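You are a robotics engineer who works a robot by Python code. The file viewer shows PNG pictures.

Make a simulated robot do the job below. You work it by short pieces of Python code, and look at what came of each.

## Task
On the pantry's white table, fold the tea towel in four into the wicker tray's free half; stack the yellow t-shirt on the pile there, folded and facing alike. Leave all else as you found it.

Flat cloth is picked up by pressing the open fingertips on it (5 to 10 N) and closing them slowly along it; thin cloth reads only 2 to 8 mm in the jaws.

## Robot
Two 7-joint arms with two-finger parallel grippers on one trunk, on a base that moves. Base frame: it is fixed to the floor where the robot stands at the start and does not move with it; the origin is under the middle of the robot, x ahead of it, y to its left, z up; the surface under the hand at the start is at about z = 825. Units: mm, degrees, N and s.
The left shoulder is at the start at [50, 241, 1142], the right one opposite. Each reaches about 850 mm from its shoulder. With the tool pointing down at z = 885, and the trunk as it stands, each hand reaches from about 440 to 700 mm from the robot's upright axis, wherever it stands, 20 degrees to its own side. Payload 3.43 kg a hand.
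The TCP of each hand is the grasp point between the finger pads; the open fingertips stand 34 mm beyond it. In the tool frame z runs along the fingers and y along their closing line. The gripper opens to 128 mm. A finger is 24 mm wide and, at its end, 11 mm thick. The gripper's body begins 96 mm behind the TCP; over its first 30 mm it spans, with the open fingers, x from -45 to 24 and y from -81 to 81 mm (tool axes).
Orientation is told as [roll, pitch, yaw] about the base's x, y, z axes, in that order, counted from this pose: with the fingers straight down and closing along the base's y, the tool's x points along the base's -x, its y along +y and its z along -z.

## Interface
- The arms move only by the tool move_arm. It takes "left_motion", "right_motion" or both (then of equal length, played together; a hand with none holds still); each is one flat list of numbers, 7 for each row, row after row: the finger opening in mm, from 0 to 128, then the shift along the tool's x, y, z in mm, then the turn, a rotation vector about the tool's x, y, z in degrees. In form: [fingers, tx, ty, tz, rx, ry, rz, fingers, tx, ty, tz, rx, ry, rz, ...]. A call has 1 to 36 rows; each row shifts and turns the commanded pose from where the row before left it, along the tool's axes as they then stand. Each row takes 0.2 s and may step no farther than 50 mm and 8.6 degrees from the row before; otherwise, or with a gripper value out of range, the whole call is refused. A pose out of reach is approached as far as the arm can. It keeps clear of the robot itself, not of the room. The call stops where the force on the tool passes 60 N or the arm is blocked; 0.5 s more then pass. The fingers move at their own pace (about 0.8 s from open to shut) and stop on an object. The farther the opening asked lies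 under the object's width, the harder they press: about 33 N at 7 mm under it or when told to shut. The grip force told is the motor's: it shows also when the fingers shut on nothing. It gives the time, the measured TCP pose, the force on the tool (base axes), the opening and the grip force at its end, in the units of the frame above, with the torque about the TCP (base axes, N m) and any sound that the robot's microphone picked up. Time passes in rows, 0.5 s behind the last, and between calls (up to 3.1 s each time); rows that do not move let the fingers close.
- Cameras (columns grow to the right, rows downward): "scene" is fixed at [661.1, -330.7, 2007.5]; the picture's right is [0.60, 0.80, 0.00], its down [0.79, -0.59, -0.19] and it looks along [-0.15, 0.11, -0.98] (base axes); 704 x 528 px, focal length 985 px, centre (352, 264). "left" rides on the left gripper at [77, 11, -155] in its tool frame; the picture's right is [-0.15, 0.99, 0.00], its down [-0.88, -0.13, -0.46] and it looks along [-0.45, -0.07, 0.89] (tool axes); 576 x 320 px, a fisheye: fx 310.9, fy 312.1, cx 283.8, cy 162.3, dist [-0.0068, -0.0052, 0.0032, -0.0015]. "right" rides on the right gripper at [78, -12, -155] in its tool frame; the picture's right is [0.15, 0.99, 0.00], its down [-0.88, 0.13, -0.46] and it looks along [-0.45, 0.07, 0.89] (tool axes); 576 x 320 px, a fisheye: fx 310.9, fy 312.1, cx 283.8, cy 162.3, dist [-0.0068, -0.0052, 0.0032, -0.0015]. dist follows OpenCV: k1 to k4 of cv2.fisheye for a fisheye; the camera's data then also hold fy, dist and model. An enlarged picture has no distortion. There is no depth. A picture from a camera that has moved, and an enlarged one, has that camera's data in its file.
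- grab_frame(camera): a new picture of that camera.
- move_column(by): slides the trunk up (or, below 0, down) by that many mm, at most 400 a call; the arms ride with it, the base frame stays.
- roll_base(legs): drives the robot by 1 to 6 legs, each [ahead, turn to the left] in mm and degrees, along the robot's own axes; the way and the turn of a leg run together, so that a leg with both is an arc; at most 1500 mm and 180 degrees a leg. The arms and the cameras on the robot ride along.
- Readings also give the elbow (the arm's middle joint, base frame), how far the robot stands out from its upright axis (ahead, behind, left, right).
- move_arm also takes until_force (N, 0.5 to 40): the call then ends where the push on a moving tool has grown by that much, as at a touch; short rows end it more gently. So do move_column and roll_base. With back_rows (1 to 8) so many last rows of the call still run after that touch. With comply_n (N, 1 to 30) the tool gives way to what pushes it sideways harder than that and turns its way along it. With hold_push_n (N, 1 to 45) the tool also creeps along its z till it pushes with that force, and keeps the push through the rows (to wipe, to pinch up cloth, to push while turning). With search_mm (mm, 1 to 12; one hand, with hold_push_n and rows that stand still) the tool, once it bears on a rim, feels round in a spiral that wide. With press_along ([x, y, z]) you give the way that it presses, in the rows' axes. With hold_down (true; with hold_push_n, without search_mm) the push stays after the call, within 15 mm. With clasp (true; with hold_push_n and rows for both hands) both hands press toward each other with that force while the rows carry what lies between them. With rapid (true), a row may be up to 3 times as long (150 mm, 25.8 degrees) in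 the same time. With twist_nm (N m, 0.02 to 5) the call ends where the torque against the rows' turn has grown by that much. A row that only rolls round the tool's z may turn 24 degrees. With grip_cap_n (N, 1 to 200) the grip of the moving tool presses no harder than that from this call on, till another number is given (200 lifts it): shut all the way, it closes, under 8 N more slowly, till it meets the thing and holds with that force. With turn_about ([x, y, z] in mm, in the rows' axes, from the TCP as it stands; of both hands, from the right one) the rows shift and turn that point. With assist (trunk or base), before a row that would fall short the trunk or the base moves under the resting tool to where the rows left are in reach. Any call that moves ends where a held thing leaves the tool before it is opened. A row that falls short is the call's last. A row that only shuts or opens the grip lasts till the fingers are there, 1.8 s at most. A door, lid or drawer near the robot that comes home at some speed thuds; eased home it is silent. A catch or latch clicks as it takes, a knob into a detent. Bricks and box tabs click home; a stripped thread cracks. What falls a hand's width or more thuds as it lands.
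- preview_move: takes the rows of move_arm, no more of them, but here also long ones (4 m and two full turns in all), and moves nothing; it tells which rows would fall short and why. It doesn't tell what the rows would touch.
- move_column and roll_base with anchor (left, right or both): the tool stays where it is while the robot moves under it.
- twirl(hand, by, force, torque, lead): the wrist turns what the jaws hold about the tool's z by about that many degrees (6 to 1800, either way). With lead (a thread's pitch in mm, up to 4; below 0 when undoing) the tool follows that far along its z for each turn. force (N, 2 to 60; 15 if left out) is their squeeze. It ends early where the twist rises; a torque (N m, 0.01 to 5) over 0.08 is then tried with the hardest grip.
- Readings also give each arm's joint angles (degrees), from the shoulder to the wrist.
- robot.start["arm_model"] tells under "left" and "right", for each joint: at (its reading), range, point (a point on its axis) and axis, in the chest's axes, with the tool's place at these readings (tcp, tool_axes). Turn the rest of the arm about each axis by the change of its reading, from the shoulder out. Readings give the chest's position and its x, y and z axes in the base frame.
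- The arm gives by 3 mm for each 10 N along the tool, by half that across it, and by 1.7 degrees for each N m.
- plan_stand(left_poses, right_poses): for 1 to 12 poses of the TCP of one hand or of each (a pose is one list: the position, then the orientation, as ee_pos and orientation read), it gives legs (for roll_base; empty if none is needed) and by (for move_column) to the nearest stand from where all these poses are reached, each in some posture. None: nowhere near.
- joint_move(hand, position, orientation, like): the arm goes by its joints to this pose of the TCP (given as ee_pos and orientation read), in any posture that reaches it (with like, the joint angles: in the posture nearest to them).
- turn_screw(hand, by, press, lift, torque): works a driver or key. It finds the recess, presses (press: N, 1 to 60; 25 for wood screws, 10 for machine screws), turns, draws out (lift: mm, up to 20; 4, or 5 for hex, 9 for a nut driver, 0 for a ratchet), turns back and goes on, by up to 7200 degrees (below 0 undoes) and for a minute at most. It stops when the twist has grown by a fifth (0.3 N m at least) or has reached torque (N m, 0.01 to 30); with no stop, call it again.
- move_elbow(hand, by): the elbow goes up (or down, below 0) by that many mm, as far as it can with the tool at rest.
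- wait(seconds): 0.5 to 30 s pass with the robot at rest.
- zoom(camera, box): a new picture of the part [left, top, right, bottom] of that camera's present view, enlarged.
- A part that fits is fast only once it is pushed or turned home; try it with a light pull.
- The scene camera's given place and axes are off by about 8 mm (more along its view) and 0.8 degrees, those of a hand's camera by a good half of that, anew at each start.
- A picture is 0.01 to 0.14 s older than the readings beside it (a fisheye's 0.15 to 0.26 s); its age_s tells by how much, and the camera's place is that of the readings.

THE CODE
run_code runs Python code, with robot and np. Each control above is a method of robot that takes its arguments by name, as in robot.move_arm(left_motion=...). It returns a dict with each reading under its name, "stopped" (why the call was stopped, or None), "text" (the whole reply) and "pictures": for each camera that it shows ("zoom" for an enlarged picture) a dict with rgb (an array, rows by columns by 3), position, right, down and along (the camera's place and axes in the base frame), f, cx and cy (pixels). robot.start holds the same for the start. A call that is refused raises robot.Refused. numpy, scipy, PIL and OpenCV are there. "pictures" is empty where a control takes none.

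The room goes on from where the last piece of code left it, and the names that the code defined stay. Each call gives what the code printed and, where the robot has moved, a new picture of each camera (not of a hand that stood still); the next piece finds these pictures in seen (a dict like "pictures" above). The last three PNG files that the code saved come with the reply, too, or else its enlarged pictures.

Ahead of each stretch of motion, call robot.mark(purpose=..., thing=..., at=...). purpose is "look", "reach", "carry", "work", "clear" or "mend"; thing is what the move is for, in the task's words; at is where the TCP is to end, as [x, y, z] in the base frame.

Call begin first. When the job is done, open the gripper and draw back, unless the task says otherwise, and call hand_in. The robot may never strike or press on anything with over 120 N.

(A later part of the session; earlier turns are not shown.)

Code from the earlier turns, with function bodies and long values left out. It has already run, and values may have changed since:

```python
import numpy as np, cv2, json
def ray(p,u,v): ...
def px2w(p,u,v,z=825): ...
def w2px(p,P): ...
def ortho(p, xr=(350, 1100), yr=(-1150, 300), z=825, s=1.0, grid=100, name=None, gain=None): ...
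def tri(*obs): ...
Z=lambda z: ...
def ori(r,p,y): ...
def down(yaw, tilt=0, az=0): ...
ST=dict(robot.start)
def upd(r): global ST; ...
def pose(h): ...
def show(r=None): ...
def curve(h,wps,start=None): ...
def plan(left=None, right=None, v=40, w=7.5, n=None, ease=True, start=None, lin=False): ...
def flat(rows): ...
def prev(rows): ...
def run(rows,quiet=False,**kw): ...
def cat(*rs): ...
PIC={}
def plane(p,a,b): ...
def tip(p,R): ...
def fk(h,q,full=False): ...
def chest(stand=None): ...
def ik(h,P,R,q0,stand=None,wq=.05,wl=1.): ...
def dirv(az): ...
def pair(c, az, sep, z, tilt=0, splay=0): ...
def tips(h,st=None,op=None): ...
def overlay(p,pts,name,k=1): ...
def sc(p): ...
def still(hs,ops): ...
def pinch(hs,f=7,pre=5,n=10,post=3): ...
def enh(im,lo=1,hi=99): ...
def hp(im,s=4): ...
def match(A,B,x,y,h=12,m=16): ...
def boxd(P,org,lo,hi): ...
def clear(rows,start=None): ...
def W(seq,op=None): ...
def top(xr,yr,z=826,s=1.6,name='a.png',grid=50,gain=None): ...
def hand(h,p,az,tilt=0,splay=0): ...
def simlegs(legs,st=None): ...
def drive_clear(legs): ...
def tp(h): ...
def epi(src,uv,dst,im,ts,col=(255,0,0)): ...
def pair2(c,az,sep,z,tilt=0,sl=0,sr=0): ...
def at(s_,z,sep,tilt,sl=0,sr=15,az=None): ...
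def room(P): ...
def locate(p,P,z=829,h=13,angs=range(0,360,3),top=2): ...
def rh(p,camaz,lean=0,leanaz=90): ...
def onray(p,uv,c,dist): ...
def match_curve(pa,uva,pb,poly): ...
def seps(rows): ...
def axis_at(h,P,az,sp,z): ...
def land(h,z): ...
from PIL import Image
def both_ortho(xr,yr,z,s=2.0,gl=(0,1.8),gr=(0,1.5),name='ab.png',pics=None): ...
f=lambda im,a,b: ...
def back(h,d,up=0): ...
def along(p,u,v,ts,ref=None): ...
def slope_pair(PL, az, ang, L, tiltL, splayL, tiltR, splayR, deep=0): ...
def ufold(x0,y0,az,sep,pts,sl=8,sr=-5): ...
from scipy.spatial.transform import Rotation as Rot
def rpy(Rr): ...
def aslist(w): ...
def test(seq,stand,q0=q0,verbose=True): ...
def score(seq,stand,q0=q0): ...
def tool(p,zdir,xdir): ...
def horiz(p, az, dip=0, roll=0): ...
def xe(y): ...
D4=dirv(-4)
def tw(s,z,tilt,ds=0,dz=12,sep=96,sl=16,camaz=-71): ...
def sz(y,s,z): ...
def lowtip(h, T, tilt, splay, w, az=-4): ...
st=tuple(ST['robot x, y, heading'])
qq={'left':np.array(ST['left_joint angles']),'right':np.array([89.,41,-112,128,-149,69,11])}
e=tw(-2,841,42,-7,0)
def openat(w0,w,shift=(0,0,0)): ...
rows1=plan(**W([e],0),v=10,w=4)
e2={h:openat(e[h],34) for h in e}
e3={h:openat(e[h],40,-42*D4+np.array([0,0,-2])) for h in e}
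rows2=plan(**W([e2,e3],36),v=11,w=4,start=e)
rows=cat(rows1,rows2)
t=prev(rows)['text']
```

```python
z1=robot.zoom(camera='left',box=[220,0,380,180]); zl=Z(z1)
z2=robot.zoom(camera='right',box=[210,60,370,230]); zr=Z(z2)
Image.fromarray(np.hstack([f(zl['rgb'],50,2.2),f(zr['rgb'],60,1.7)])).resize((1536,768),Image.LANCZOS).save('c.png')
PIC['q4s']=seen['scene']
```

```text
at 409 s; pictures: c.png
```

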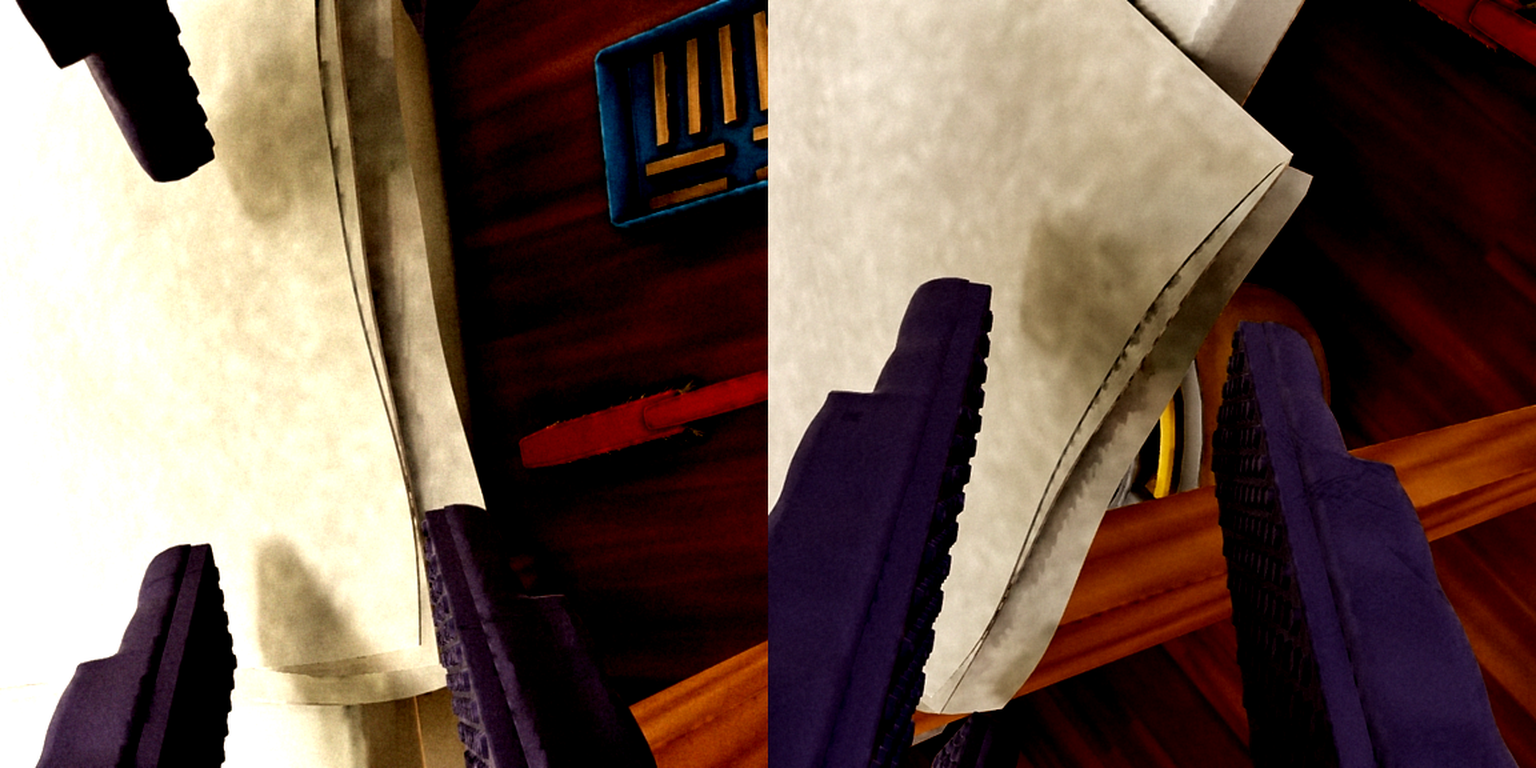

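```python
YL,YR=-47,-152; TL,SP=52,20
preL=lowtip('left',sz(YL,-54,898),TL,SP,90); preR=lowtip('right',sz(YR,-54,898),TL,SP,90)
midR=(preR[0]+np.array([-12,-22,0]),preR[1]*Rot.from_euler('z',78,degrees=True))
print(midR[1].apply([1,0,0]).round(2))
midL=((pose('left')[0]+preL[0])/2+np.array([-5,12,0]),hand('left',(0,0,0),-4,47,19)[1])
rows=plan(left=[(*midL,60),(*preL,90)],right=[(*midR,50),(*preR,90)],v=25,w=8.3,ease=False)
t=prev(rows)['text']; print(t[:400])
```

```text
[0.56 0.16 0.81]
PREVIEW 20 every row is in reach
every row is in reach
at 409 s; pictures: scene
```

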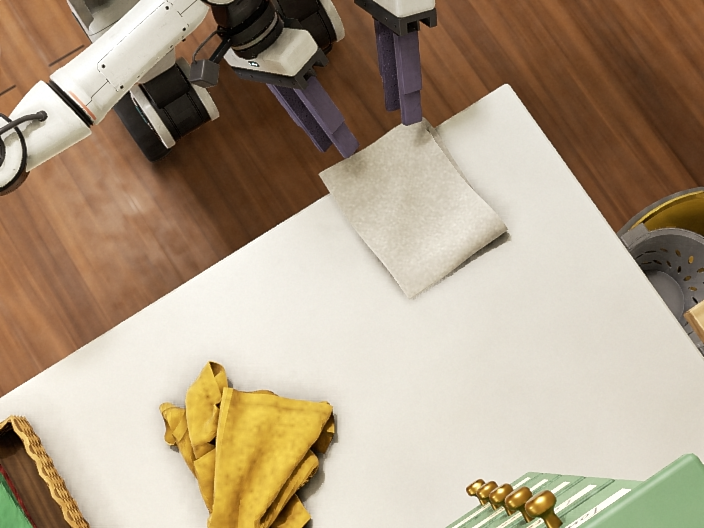

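```python
robot.mark(purpose='reach',thing='tea towel',at=[float(x) for x in preL[0]-np.array([0,0,120])])
r=run(rows)
print(tips('left').round()); print(tips('right').round())
if r['stopped'] is None:
    r=robot.move_column(by=-120); upd(r); print(r['stopped']); show()
```

```text
stopped: None
left [351.9, -32.7, 953.3] [-54.1, 12.2, 69.9] F [-0.2, 1.1, -4.4] open 89.7 gf 0.0 q [104.7, 47.4, -118.0, 139.7, -156.4, 59.3, 17.0] elb [181.0, 345.0, 1186.0]
right [343.0, -160.6, 953.7] [53.5, 12.1, -77.8] F [2.2, -2.5, 1.5] open 90.1 gf 0.0 q [116.6, 26.8, -126.9, 136.2, -153.3, 62.4, 37.6] elb [182.0, -480.0, 1255.0]
t 413.6 base [-109.9, -101.6, -2.7] chest [-108.9, -98.9, 1138.7] out [520.0, 280.0, 530.0, 440.0]
[[408. -37. 967.]
 [400. -59. 972.]
 [406. -59. 981.]
 [414. -37. 975.]
 [353. -33. 896.]
 [345. -55. 901.]
 [338. -55. 892.]
 [346. -33. 887.]]
[[ 344. -160.  896.]
 [ 339. -137.  901.]
 [ 332. -137.  892.]
 [ 337. -160.  887.]
 [ 399. -164.  967.]
 [ 394. -141.  972.]
 [ 401. -141.  980.]
 [ 406. -164.  975.]]
None
left [351.6, -32.2, 833.6] [-54.1, 12.2, 69.9] F [0.0, -0.2, -4.8] open 89.7 gf 0.0 q [105.6, 47.2, -118.8, 139.8, -156.4, 59.0, 17.6] elb [181.0, 344.0, 1069.0]
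right [343.0, -159.9, 834.5] [53.5, 12.2, -77.9] F [2.5, -1.7, 1.6] open 90.1 gf 0.0 q [116.8, 26.8, -126.7, 136.2, -153.0, 62.4, 37.6] elb [181.0, -480.0, 1135.0]
t 415.6 base [-110.0, -101.6, -2.7] chest [-109.1, -98.6, 1018.2] out [520.0, 280.0, 530.0, 440.0]
at 416 s; pictures: scene, right, left
```

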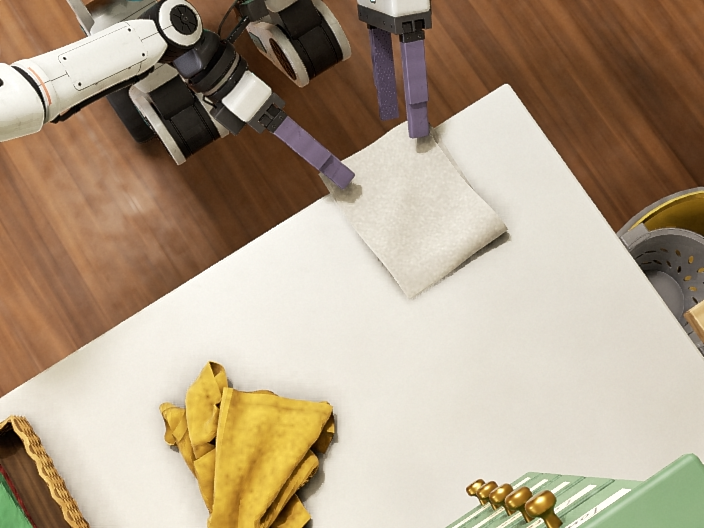

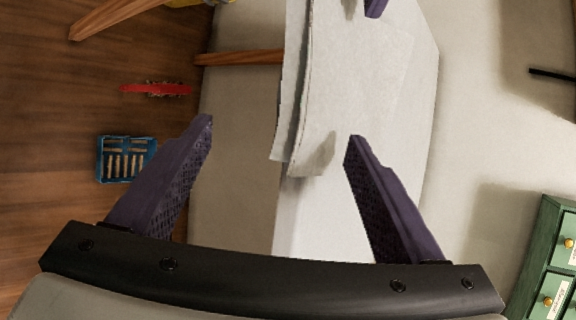

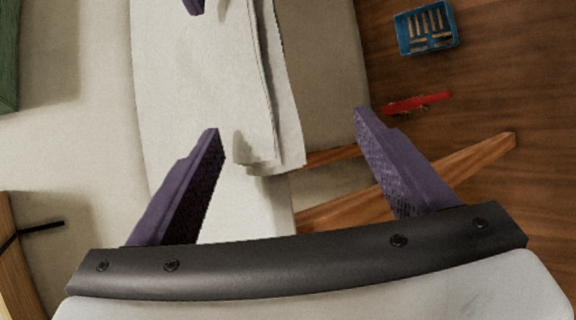

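```python
z1=robot.zoom(camera='left',box=[200,80,380,230]); zl=Z(z1)
z2=robot.zoom(camera='right',box=[200,80,380,230]); zr=Z(z2)
def mark_pts(p,pts,g):
    import cv2
    im=f(p['rgb'],*g).copy()
    for P,col in pts:
        u,v=w2px(p,np.array(P,float)); cv2.circle(im,(int(u),int(v)),2,col,-1)
    return im
pts=[((xe(y),y,825),(255,0,0)) for y in range(-220,20,10)]+[((xe(y),y,800),(0,0,255)) for y in range(-220,20,10)]+[((xe(y)-25,y,810),(0,160,0)) for y in range(-170,-20,10)]
Image.fromarray(np.hstack([mark_pts(zl,pts,(40,1.7)),mark_pts(zr,pts,(40,1.6))])).resize((1536,768),Image.LANCZOS).save('c.png')
```

```text
at 416 s; pictures: c.png
```

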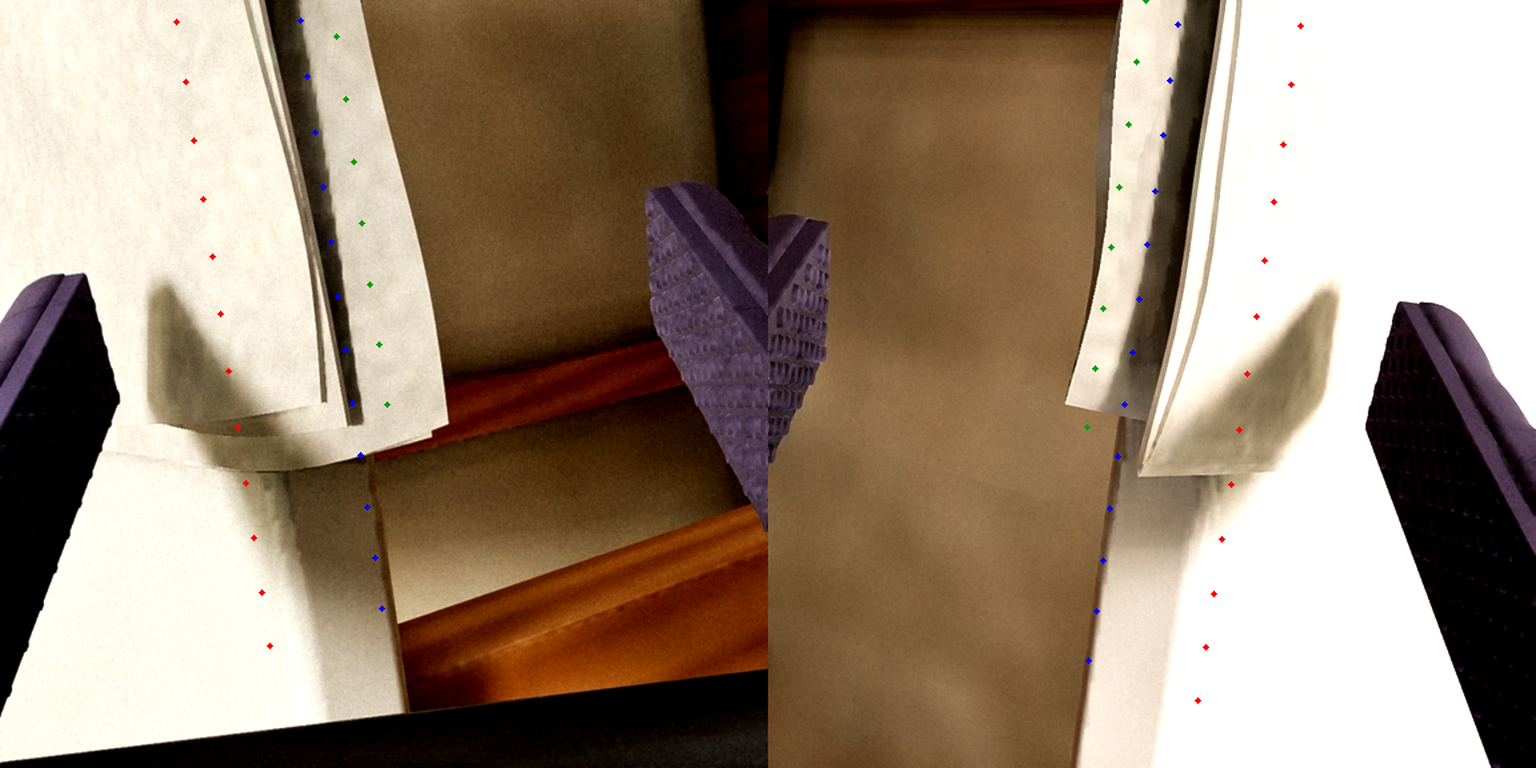

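```python
def scoop_rows(spec,YL,YR,TL,SP,hs=('left','right')):
    # spec: list of (s,z,w) one per row
    out={}
    for h,y in (('left',YL),('right',YR)):
        if h not in hs: continue
        P0,R0=pose(h); rr=[]
        for i,(s,z,w) in enumerate(spec):
            P,Rr=lowtip(h,sz(y,s,z),TL,SP,w)
            wc=spec[min(i+1,len(spec)-1)][2]
            rr.append(np.r_[wc,R0.inv().apply(P-P0),np.degrees((R0.inv()*Rr).as_rotvec())]); P0,R0=P,Rr
        out[h]=np.array(rr)
    return out
spec=[(-44,778,90),(-26,778,90),(-12,781,90),(-8,793,88),(-8,807,80),(-7,819,68),(-6,826,54),(-5,829,40),(-4,830,26),(-4,830,13),(-4,830,0),(-4,830,0),(-4,830,0)]
rows=scoop_rows(spec,YL,YR,TL,SP)
for h in rows: rows[h][:,0]=np.where(rows[h][:,0]<14,0,rows[h][:,0])
print(rows['left'].round(1)); t=prev(rows)['text']; print(t[:300])
if 'every row' in t:
    robot.mark(purpose='reach',thing='tea towel',at=[float(x) for x in lowtip('left',sz(YL,-4,830),TL,SP,0)[0]])
    r=run(rows)
    z1=robot.zoom(camera='left',box=[200,40,380,220]); zl=Z(z1)
    z2=robot.zoom(camera='right',box=[200,40,380,220]); zr=Z(z2)
    Image.fromarray(np.hstack([f(zl['rgb'],30,1.6),f(zr['rgb'],30,1.4)])).resize((1536,768),Image.LANCZOS).save('c.png')
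```

```text
[[ 90.   -3.4  -6.1   8.   -0.4  -0.1  -0. ]
 [ 90.   -4.9 -11.1  13.3   0.    0.    0. ]
 [ 88.   -3.1 -11.    8.6   0.    0.    0. ]
 [ 80.    1.4 -10.9  -4.    0.    0.    0. ]
 [ 68.    2.9  -7.   -8.1   0.    0.    0. ]
 [ 54.    2.3  -4.1  -6.2   0.    0.    0. ]
 [ 40.    1.2   0.9  -3.3   0.    0.    0. ]
 [ 26.    0.4   4.   -1.    0.    0.    0. ]
 [  0.   -0.1   5.6   0.2   0.    0.    0. ]
 [  0.    0.    6.5  -0.    0.    0.    0. ]
 [  0.   -0.    6.5   0.    0.    0.    0. ]
 [  0.    0.    0.    0.    0.    0.    0. ]
 [  0.    0.    0.    0.    0.    0.    0. ]]
PREVIEW 13 every row is in reach
every row is in reach
stopped: stopped in row 12 (left hand): the held thing left the tool; the commanded pose is now the measured one
left [380.3, -34.0, 860.4] [-54.7, 12.2, 69.8] F [-0.5, -0.1, 1.3] open 5.1 gf 33.0 q [109.9, 47.0, -117.3, 135.1, -149.4, 54.4, 13.4] elb [177.0, 344.0, 1087.0]
right [369.1, -161.7, 856.3] [54.0, 12.1, -78.1] F [2.8, -0.5, 2.3] open 16.8 gf 33.0 q [117.3, 29.5, -123.4, 132.2, -148.3, 58.7, 30.8] elb [174.0, -492.0, 1137.0]
t 418.3 base [-109.9, -101.6, -2.7] chest [-109.3, -98.6, 1019.2] out [520.0, 280.0, 520.0, 450.0]
at 418 s; pictures: scene, right, left, c.png
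```

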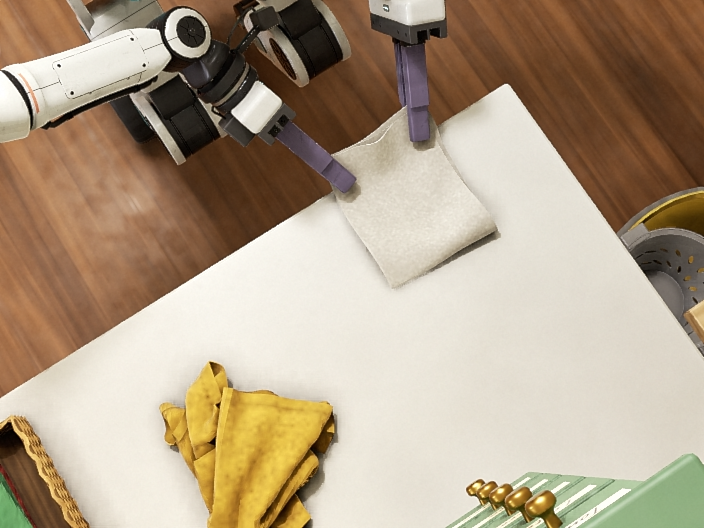

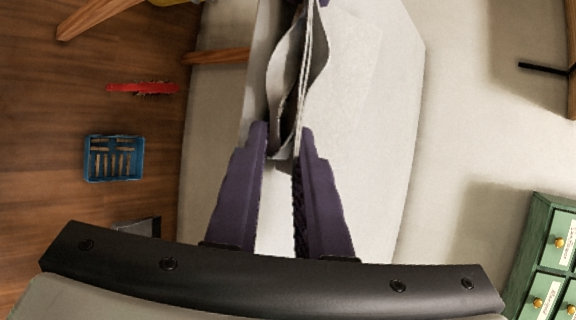

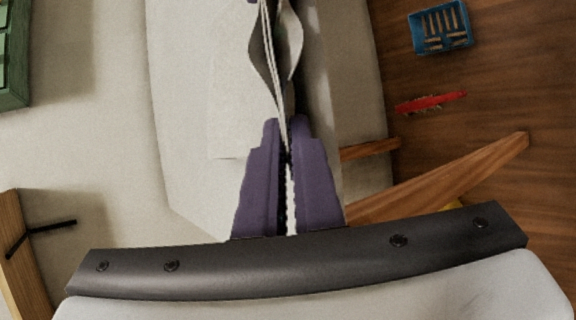

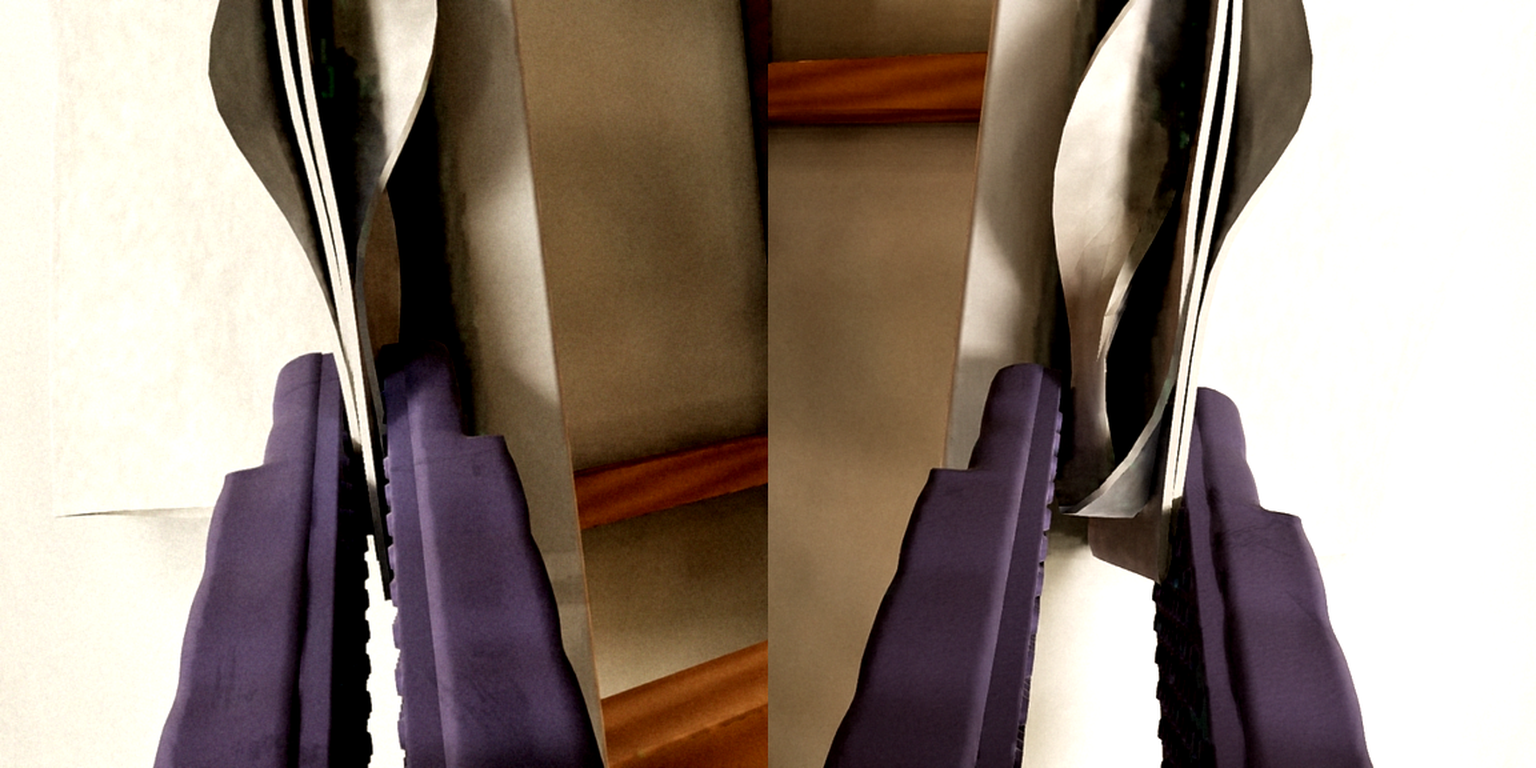

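```python
print(tp('left'),tp('right'))
spec=[(-5,826,36),(-6,826,40),(-6,827,40)]
def one(h,seq):
    P0,R0=pose(h); rr=[]
    for P,Rr,w in seq:
        rr.append(np.r_[w,R0.inv().apply(P-P0),np.degrees((R0.inv()*Rr).as_rotvec())]); P0,R0=P,Rr
    return np.array(rr)
seq=[(*lowtip('right',sz(y,s,z),TL,SP,w),wc) for y,s,z,w,wc in [(-152,-7,822,24,42),(-152,-8,821,40,42),(-146,-8,821,42,42),(-139,-8,822,42,42),(-139,-6,827,36,24),(-139,-5,830,20,0),(-139,-4,831,4,0),(-139,-4,831,4,0),(-139,-4,831,4,0)]]
rows={'right':one('right',seq)}; print(rows['right'].round(1))
robot.mark(purpose='mend',thing='tea towel',at=[float(x) for x in seq[-1][0]])
r=run(rows)
z1=robot.zoom(camera='left',box=[200,20,380,200]); zl=Z(z1)
z2=robot.zoom(camera='right',box=[200,20,380,200]); zr=Z(z2)
Image.fromarray(np.hstack([f(zl['rgb'],20,1.6),f(zr['rgb'],20,1.35)])).resize((1536,768),Image.LANCZOS).save('c.png')
```

```text
[404.90828614 -47.4781277  841.19655429] [ 395.15161043 -151.92889412  836.75929674]
[[42.  -1.4 -3.6  3.5  0.3  0.1 -0. ]
 [42.   0.1  6.6 -0.2  0.   0.   0. ]
 [42.   5.7  1.   2.1  0.   0.   0. ]
 [42.   6.8  0.8  1.8  0.   0.   0. ]
 [24.   0.5  2.2 -1.4  0.   0.   0. ]
 [ 0.   0.4 -5.  -1.   0.   0.   0. ]
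 [ 0.  -0.1 -6.6  0.2  0.   0.   0. ]
 [ 0.   0.   0.   0.   0.   0.   0. ]
 [ 0.   0.   0.   0.   0.   0.   0. ]]
stopped: None
left [380.1, -34.0, 860.7] [-54.8, 12.2, 69.8] F [0.2, 1.2, 1.7] open 5.1 gf 32.8 q [109.6, 47.0, -117.3, 135.1, -149.8, 54.5, 13.6] elb [178.0, 343.0, 1087.0]
right [369.1, -148.7, 855.8] [54.6, 12.2, -78.1] F [4.1, -2.3, 6.7] open 5.5 gf 33.0 q [116.1, 26.7, -122.4, 131.1, -148.8, 60.6, 32.6] elb [183.0, -479.0, 1136.0]
t 420.4 base [-109.9, -101.6, -2.7] chest [-109.6, -98.6, 1020.5] out [520.0, 280.0, 520.0, 430.0]
at 420 s; pictures: scene, right, c.png
```

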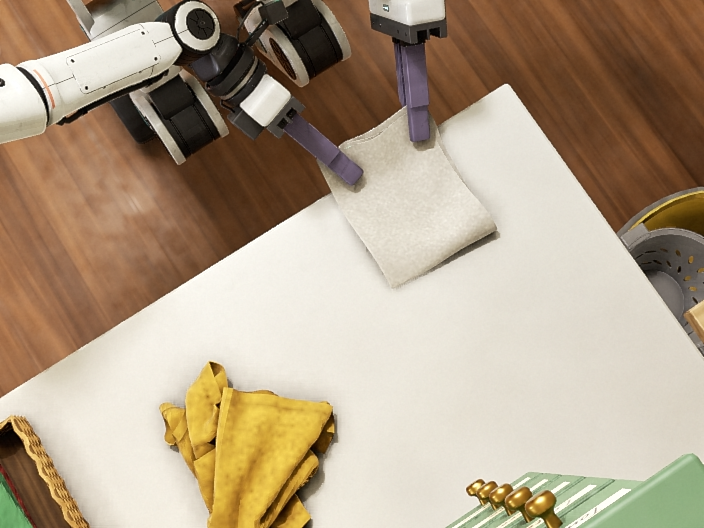

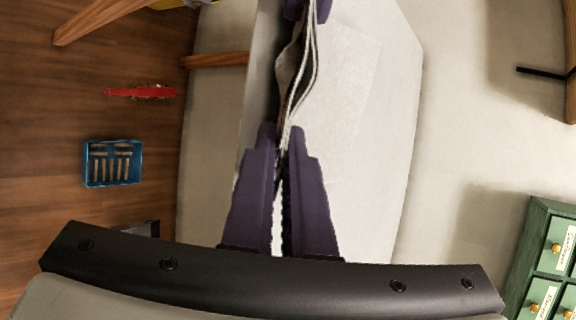

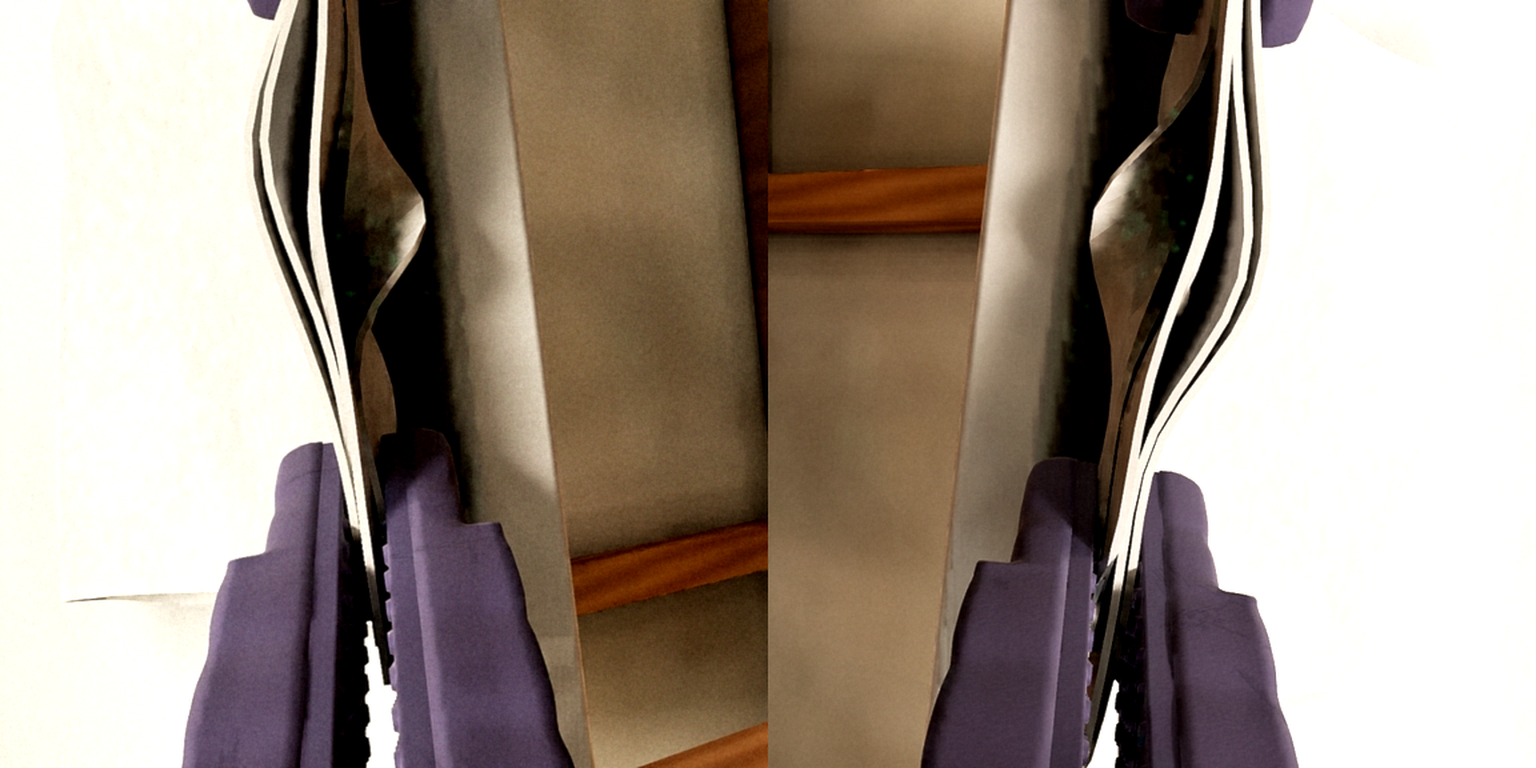

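```python
sep=96
seq=[pair((408,-95),-4,sep,885,46,20),pair((385,-105),-10,sep,955,32,20)]
rows=plan(**W(seq,0),v=16,w=5); t=prev(rows)['text']; print(t[:300]); print(seps(rows))
if 'every row' in t:
    robot.mark(purpose='carry',thing='tea towel',at=[float(x) for x in seq[-1]['left'][0]+np.array([0,0,120])])
    r=run(rows)
    if r['stopped'] is None:
        r=robot.move_column(by=120); upd(r); print(r['stopped']); show()
        print(drive_clear([[0,-62.5],[488,0],[0,41]]))
```

```text
PREVIEW 10 every row is in reach
every row is in reach
[101. 101. 103. 104. 105. 105. 105. 105. 104. 104.]
stopped: None
left [378.9, -44.0, 979.3] [-33.2, 17.3, 69.2] F [1.8, -2.7, -1.6] open 4.7 gf 33.1 q [128.1, 43.5, -106.6, 113.6, -78.0, 55.9, -31.6] elb [153.0, 330.0, 1162.0]
right [358.9, -159.5, 978.8] [32.4, 16.7, -89.1] F [2.6, 1.7, 0.3] open 5.1 gf 33.2 q [137.5, 30.1, -113.2, 115.1, -81.7, 54.8, -4.0] elb [115.0, -491.0, 1218.0]
t 422.8 base [-110.0, -101.6, -2.7] chest [-109.0, -98.6, 1019.3] out [510.0, 280.0, 510.0, 450.0]
None
left [379.6, -44.5, 1097.9] [-33.1, 17.3, 69.2] F [1.0, -1.4, -0.7] open 4.7 gf 32.9 q [128.9, 43.2, -108.0, 113.6, -77.5, 54.9, -31.8] elb [152.0, 329.0, 1285.0]
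right [359.3, -159.7, 1098.2] [32.4, 16.7, -89.1] F [2.2, 1.8, -0.7] open 5.1 gf 33.2 q [137.4, 30.1, -113.3, 115.2, -81.9, 54.7, -3.9] elb [116.0, -491.0, 1339.0]
t 425.2 base [-109.9, -101.6, -2.7] chest [-108.8, -98.6, 1140.0] out [510.0, 280.0, 510.0, 450.0]
drive ends [  94.8 -544.6  -24.2] clear 51
50.64491302023191
at 426 s; pictures: scene, right, left
```

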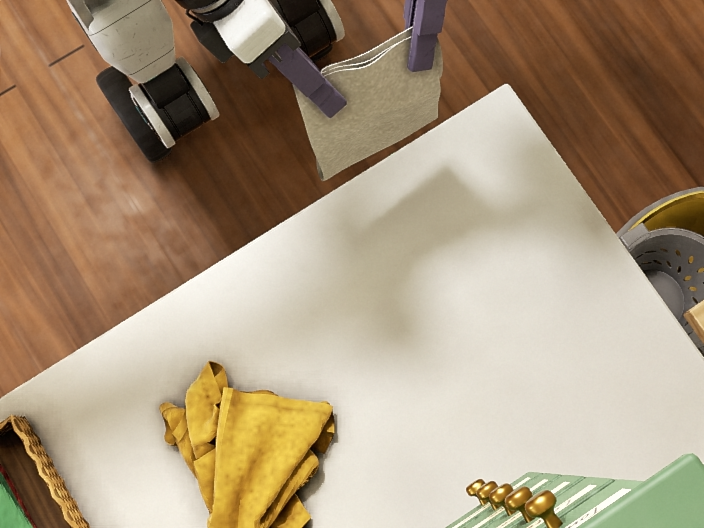

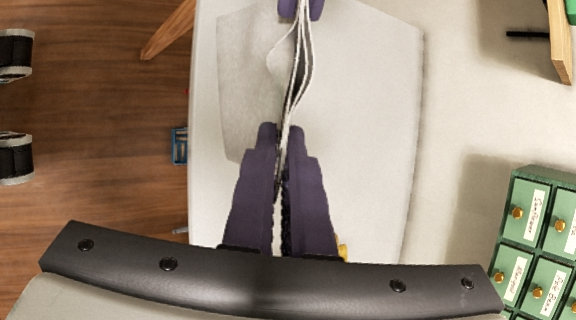

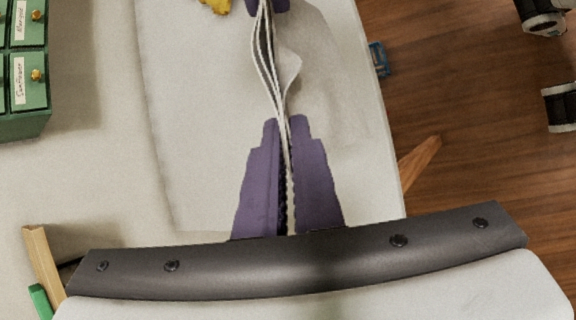

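```python
robot.mark(purpose='carry',thing='tea towel',at=[570,-680,1098])
r=robot.roll_base(legs=[[0,-62.3],[490,0],[0,41]]); upd(r); print(r['stopped']); show()
both_ortho((560,900),(-960,-600),878,s=1.8,gl=(0,1.5),gr=(0,1.4),pics=(robot.grab_frame(camera='left')['pictures']['left'],robot.grab_frame(camera='right')['pictures']['right']))
```

```text
None
left [567.8, -671.4, 1098.2] [-32.7, 17.0, 47.8] F [0.6, -1.6, -2.3] open 4.7 gf 32.8 q [128.8, 43.0, -107.6, 113.3, -77.2, 55.5, -32.0] elb [494.0, -242.0, 1286.0]
right [507.4, -772.0, 1098.5] [32.4, 16.8, -110.5] F [2.8, 2.1, 0.2] open 5.1 gf 33.1 q [137.2, 30.4, -113.1, 115.3, -82.0, 54.7, -4.0] elb [159.0, -991.0, 1338.0]
t 434.5 base [97.6, -543.1, -24.3] chest [94.2, -543.3, 1139.9] out [510.0, 280.0, 500.0, 450.0]
at 436 s; pictures: scene, right, left, ab.png
```

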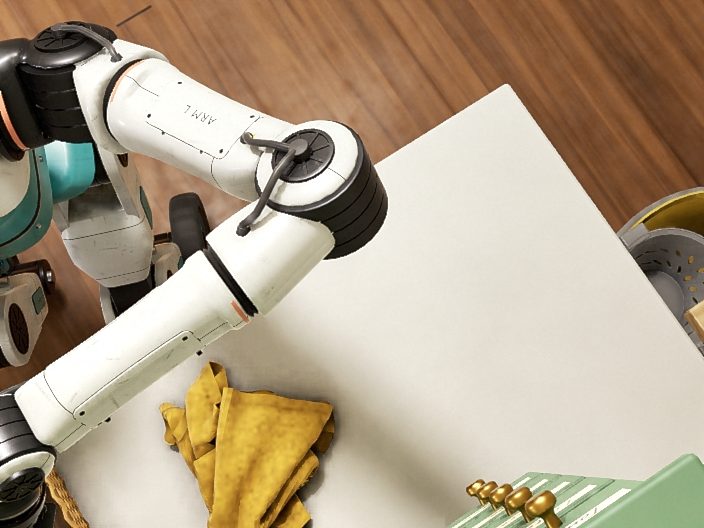

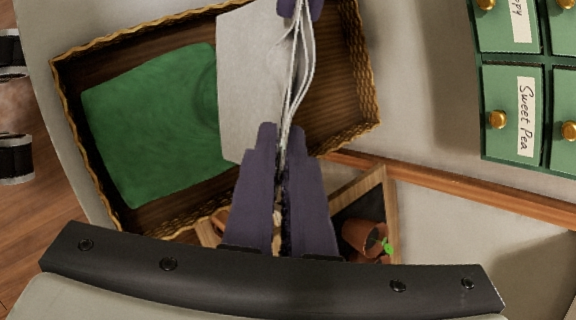

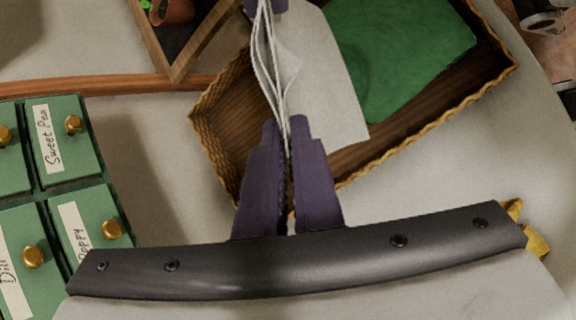

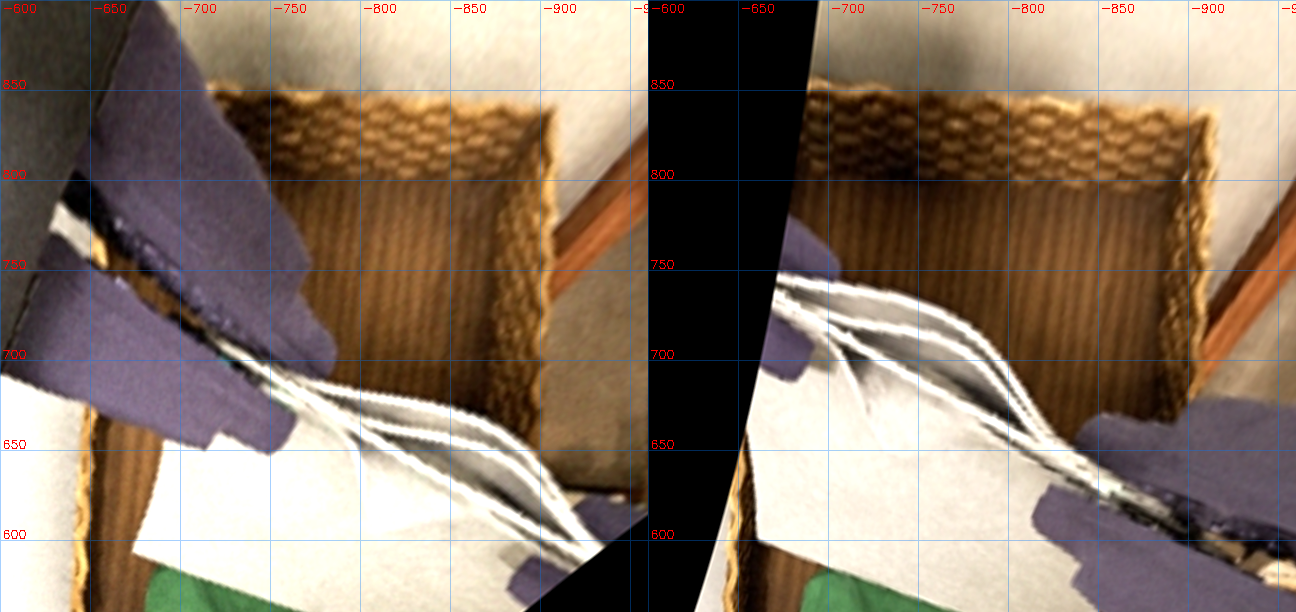

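```python
PIC['trL']=seen['left']; PIC['trR']=seen['right']
print('bottom left',tri((seen['left'],369,139),(seen['right'],216,14)),tp('left'),tp('right'))
print('pile near-left corner',tri((seen['left'],477,40),(seen['right'],82,91)))
print('tray near-left rim',tri((seen['left'],519,68),(seen['right'],49,59)))
print('tray far-right rim',tri((seen['left'],187,116),(seen['right'],381,123)))
both_ortho((370,640),(-900,-620),860,s=2.4,gl=(0,2.0),gr=(0,1.9))
```

```text
bottom left (array([ 571.6, -666.8,  944.9]), [1.5, 1.5]) [ 575.78817924 -689.93522313 1070.83881406] [ 527.37016629 -770.60828647 1071.0180861 ]
pile near-left corner (array([ 418.9, -682. ,  882.3]), [0.5, 0.5])
tray near-left rim (array([ 395.8, -629.3,  865.4]), [1.3, 1.3])
tray far-right rim (array([ 862.9, -926.2,  855.7]), [0.3, 0.3])
at 436 s; pictures: ab.png
```

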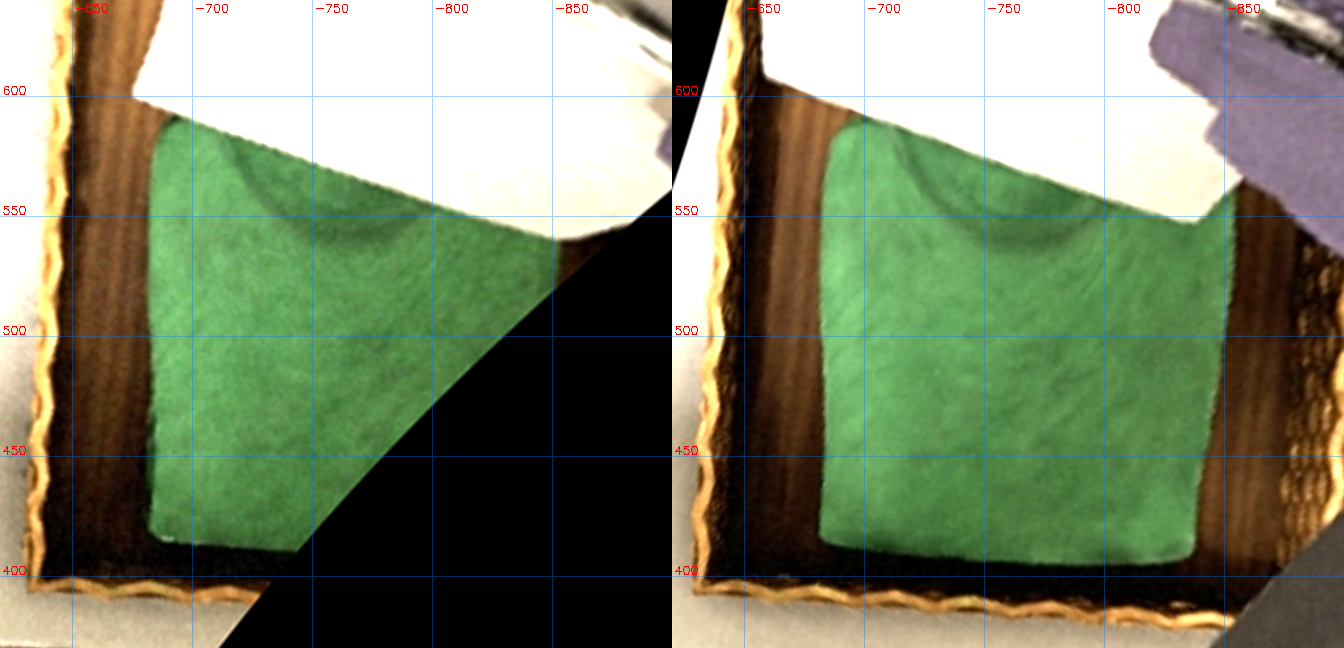

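```python
sep=96; SP=20
seq=[pair((640,-752),-18,sep,1045,50,SP),pair((735,-770),-6,sep,1008,71,SP),pair((792,-777),-3.5,sep,990,79,SP)]
rows=plan(**W(seq,0),v=22,w=5); cl=clear(rows); t=prev(rows)['text']; print(t[:400]); print(seps(rows))
if 'every row' in t and min(v[0] for v in cl.values())>28:
    robot.mark(purpose='carry',thing='tea towel',at=[float(x) for x in seq[-1]['left'][0]])
    r=run(rows)
```

```text
CLEAR {'left': (35, 13, 'body low', 931), 'right': (36, 13, 'body low', 931)}
PREVIEW 15 every row is in reach
every row is in reach
[102. 103. 103. 104. 104. 104. 104. 104. 104. 104. 104. 104. 104. 104.
 104.]
stopped: None
left [764.4, -716.7, 997.8] [-79.1, 3.9, 67.4] F [-1.7, -1.0, -5.1] open 4.7 gf 33.1 q [116.7, 9.0, -146.7, 97.6, -164.0, 62.6, 54.6] elb [512.0, -425.0, 1264.0]
right [758.0, -832.9, 995.2] [79.7, 3.8, -73.5] F [-0.5, -2.0, 2.4] open 5.1 gf 33.5 q [78.2, 24.3, -89.6, 71.2, -164.7, 6.5, -19.3] elb [255.0, -1000.0, 1081.0]
t 439.0 base [97.6, -543.0, -24.3] chest [94.4, -542.8, 1139.9] out [760.0, 280.0, 340.0, 410.0]
at 439 s; pictures: scene, right, left
```

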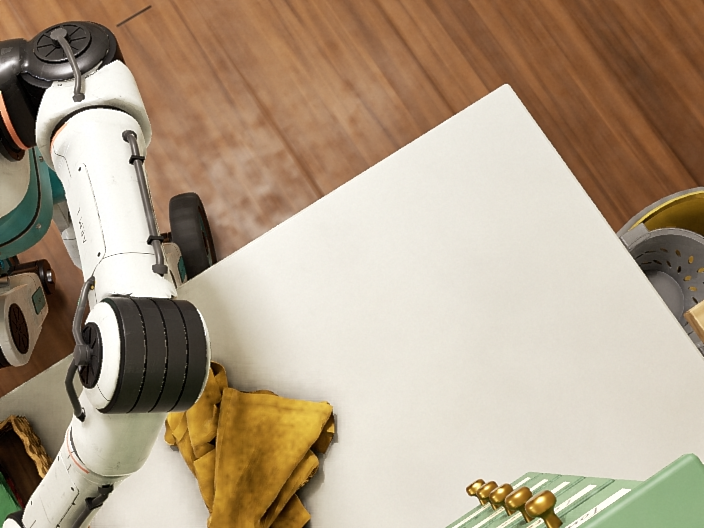

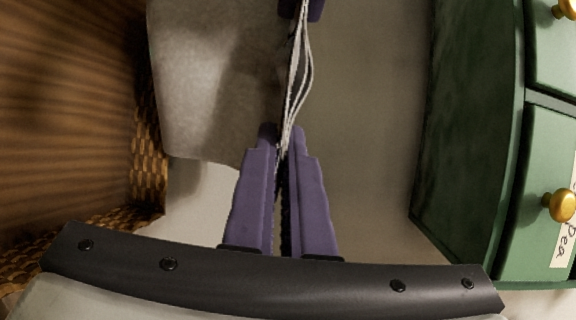

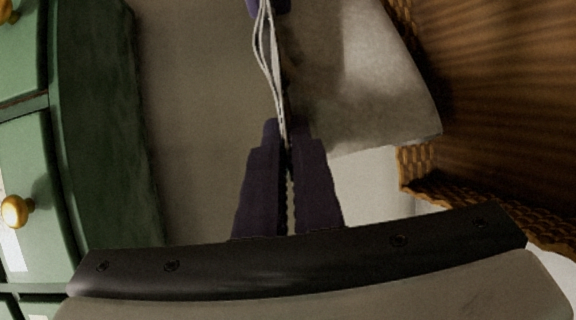

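```python
print('L'); along(seen['left'],443,133,range(215,300,12),tp('left'))
print('R'); along(seen['right'],166,155,range(215,300,12),tp('right'))
z1=robot.zoom(camera='left',box=[270,0,470,200]); zl=Z(z1)
z2=robot.zoom(camera='right',box=[110,0,320,210]); zr=Z(z2)
Image.fromarray(np.hstack([f(zl['rgb'],10,1.9),f(zr['rgb'],10,1.9)])).resize((1536,768),Image.LANCZOS).save('c.png')
```

```text
L
   215 [ 763. -719.  890.] 106.0
   227 [ 773. -718.  883.] 111.0
   239 [ 782. -718.  876.] 117.0
   251 [ 792. -717.  869.] 124.0
   263 [ 801. -716.  861.] 131.0
   275 [ 811. -716.  854.] 139.0
   287 [ 820. -715.  847.] 148.0
   299 [ 830. -715.  839.] 157.0
R
   215 [ 772. -845.  914.] 80.0
   227 [ 782. -847.  908.] 84.0
   239 [ 793. -849.  903.] 90.0
   251 [ 803. -851.  897.] 97.0
   263 [ 813. -853.  891.] 105.0
   275 [ 823. -856.  885.] 114.0
   287 [ 834. -858.  880.] 123.0
   299 [ 844. -860.  874.] 133.0
at 444 s; pictures: c.png
```

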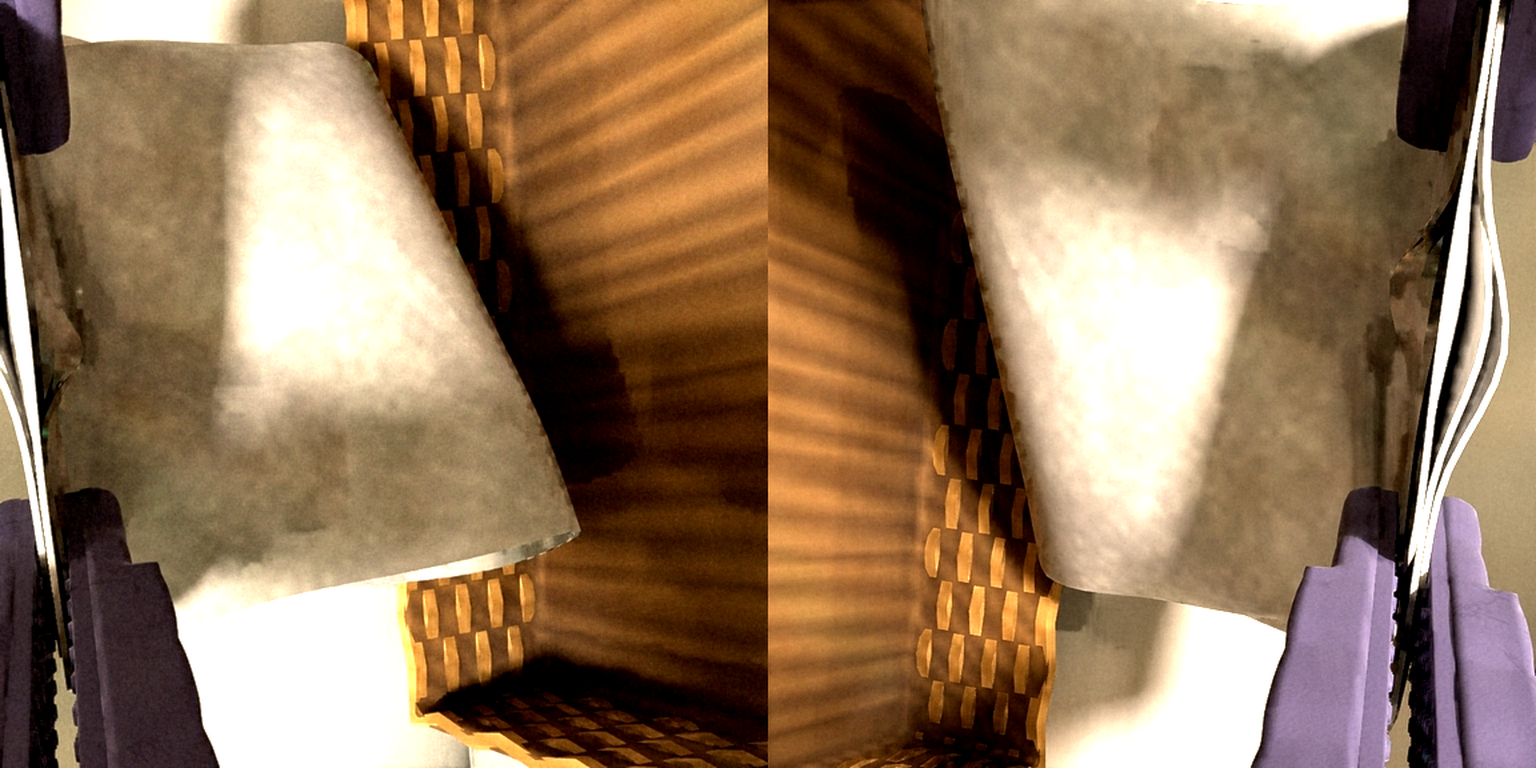

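```python
seq=[pair((779,-777),-3.5,sep,966,72,SP),pair((752,-775),-3.5,sep,936,64,SP),pair((718,-773),-3.5,sep,898,54,SP),pair((686,-771),-3.5,sep,858,44,SP)]
rows=plan(**W(seq,0),v=14,w=4); cl=clear(rows); t=prev(rows)['text']; print(t[:400])
if 'every row' in t:
    robot.mark(purpose='carry',thing='tea towel',at=[float(x) for x in seq[-1]['left'][0]])
    r=run(rows)
    gl=robot.grab_frame(camera='left')['pictures']['left']; gr=robot.grab_frame(camera='right')['pictures']['right']
    both_ortho((580,880),(-910,-650),840,s=2.6,gl=(20,1.5),gr=(20,1.3),pics=(gl,gr))
```

```text
CLEAR {'left': (36, 0, 'body low', 888), 'right': (38, 0, 'body low', 888)}
PREVIEW 13 every row is in reach
every row is in reach
stopped: None
left [668.6, -709.6, 880.3] [-46.8, 14.3, 71.1] F [-0.7, -4.2, -2.5] open 4.7 gf 32.9 q [104.5, 22.7, -127.4, 104.8, -143.7, 53.2, 34.3] elb [543.0, -365.0, 1201.0]
right [659.9, -828.1, 881.9] [46.2, 14.1, -79.7] F [2.2, 2.6, 0.9] open 5.1 gf 33.0 q [111.6, 13.5, -146.6, 83.1, -130.7, -3.2, 4.2] elb [279.0, -958.0, 1235.0]
t 451.7 base [97.6, -543.0, -24.2] chest [94.3, -542.8, 1139.2] out [660.0, 280.0, 410.0, 370.0]
at 452 s; pictures: scene, right, left, ab.png
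```

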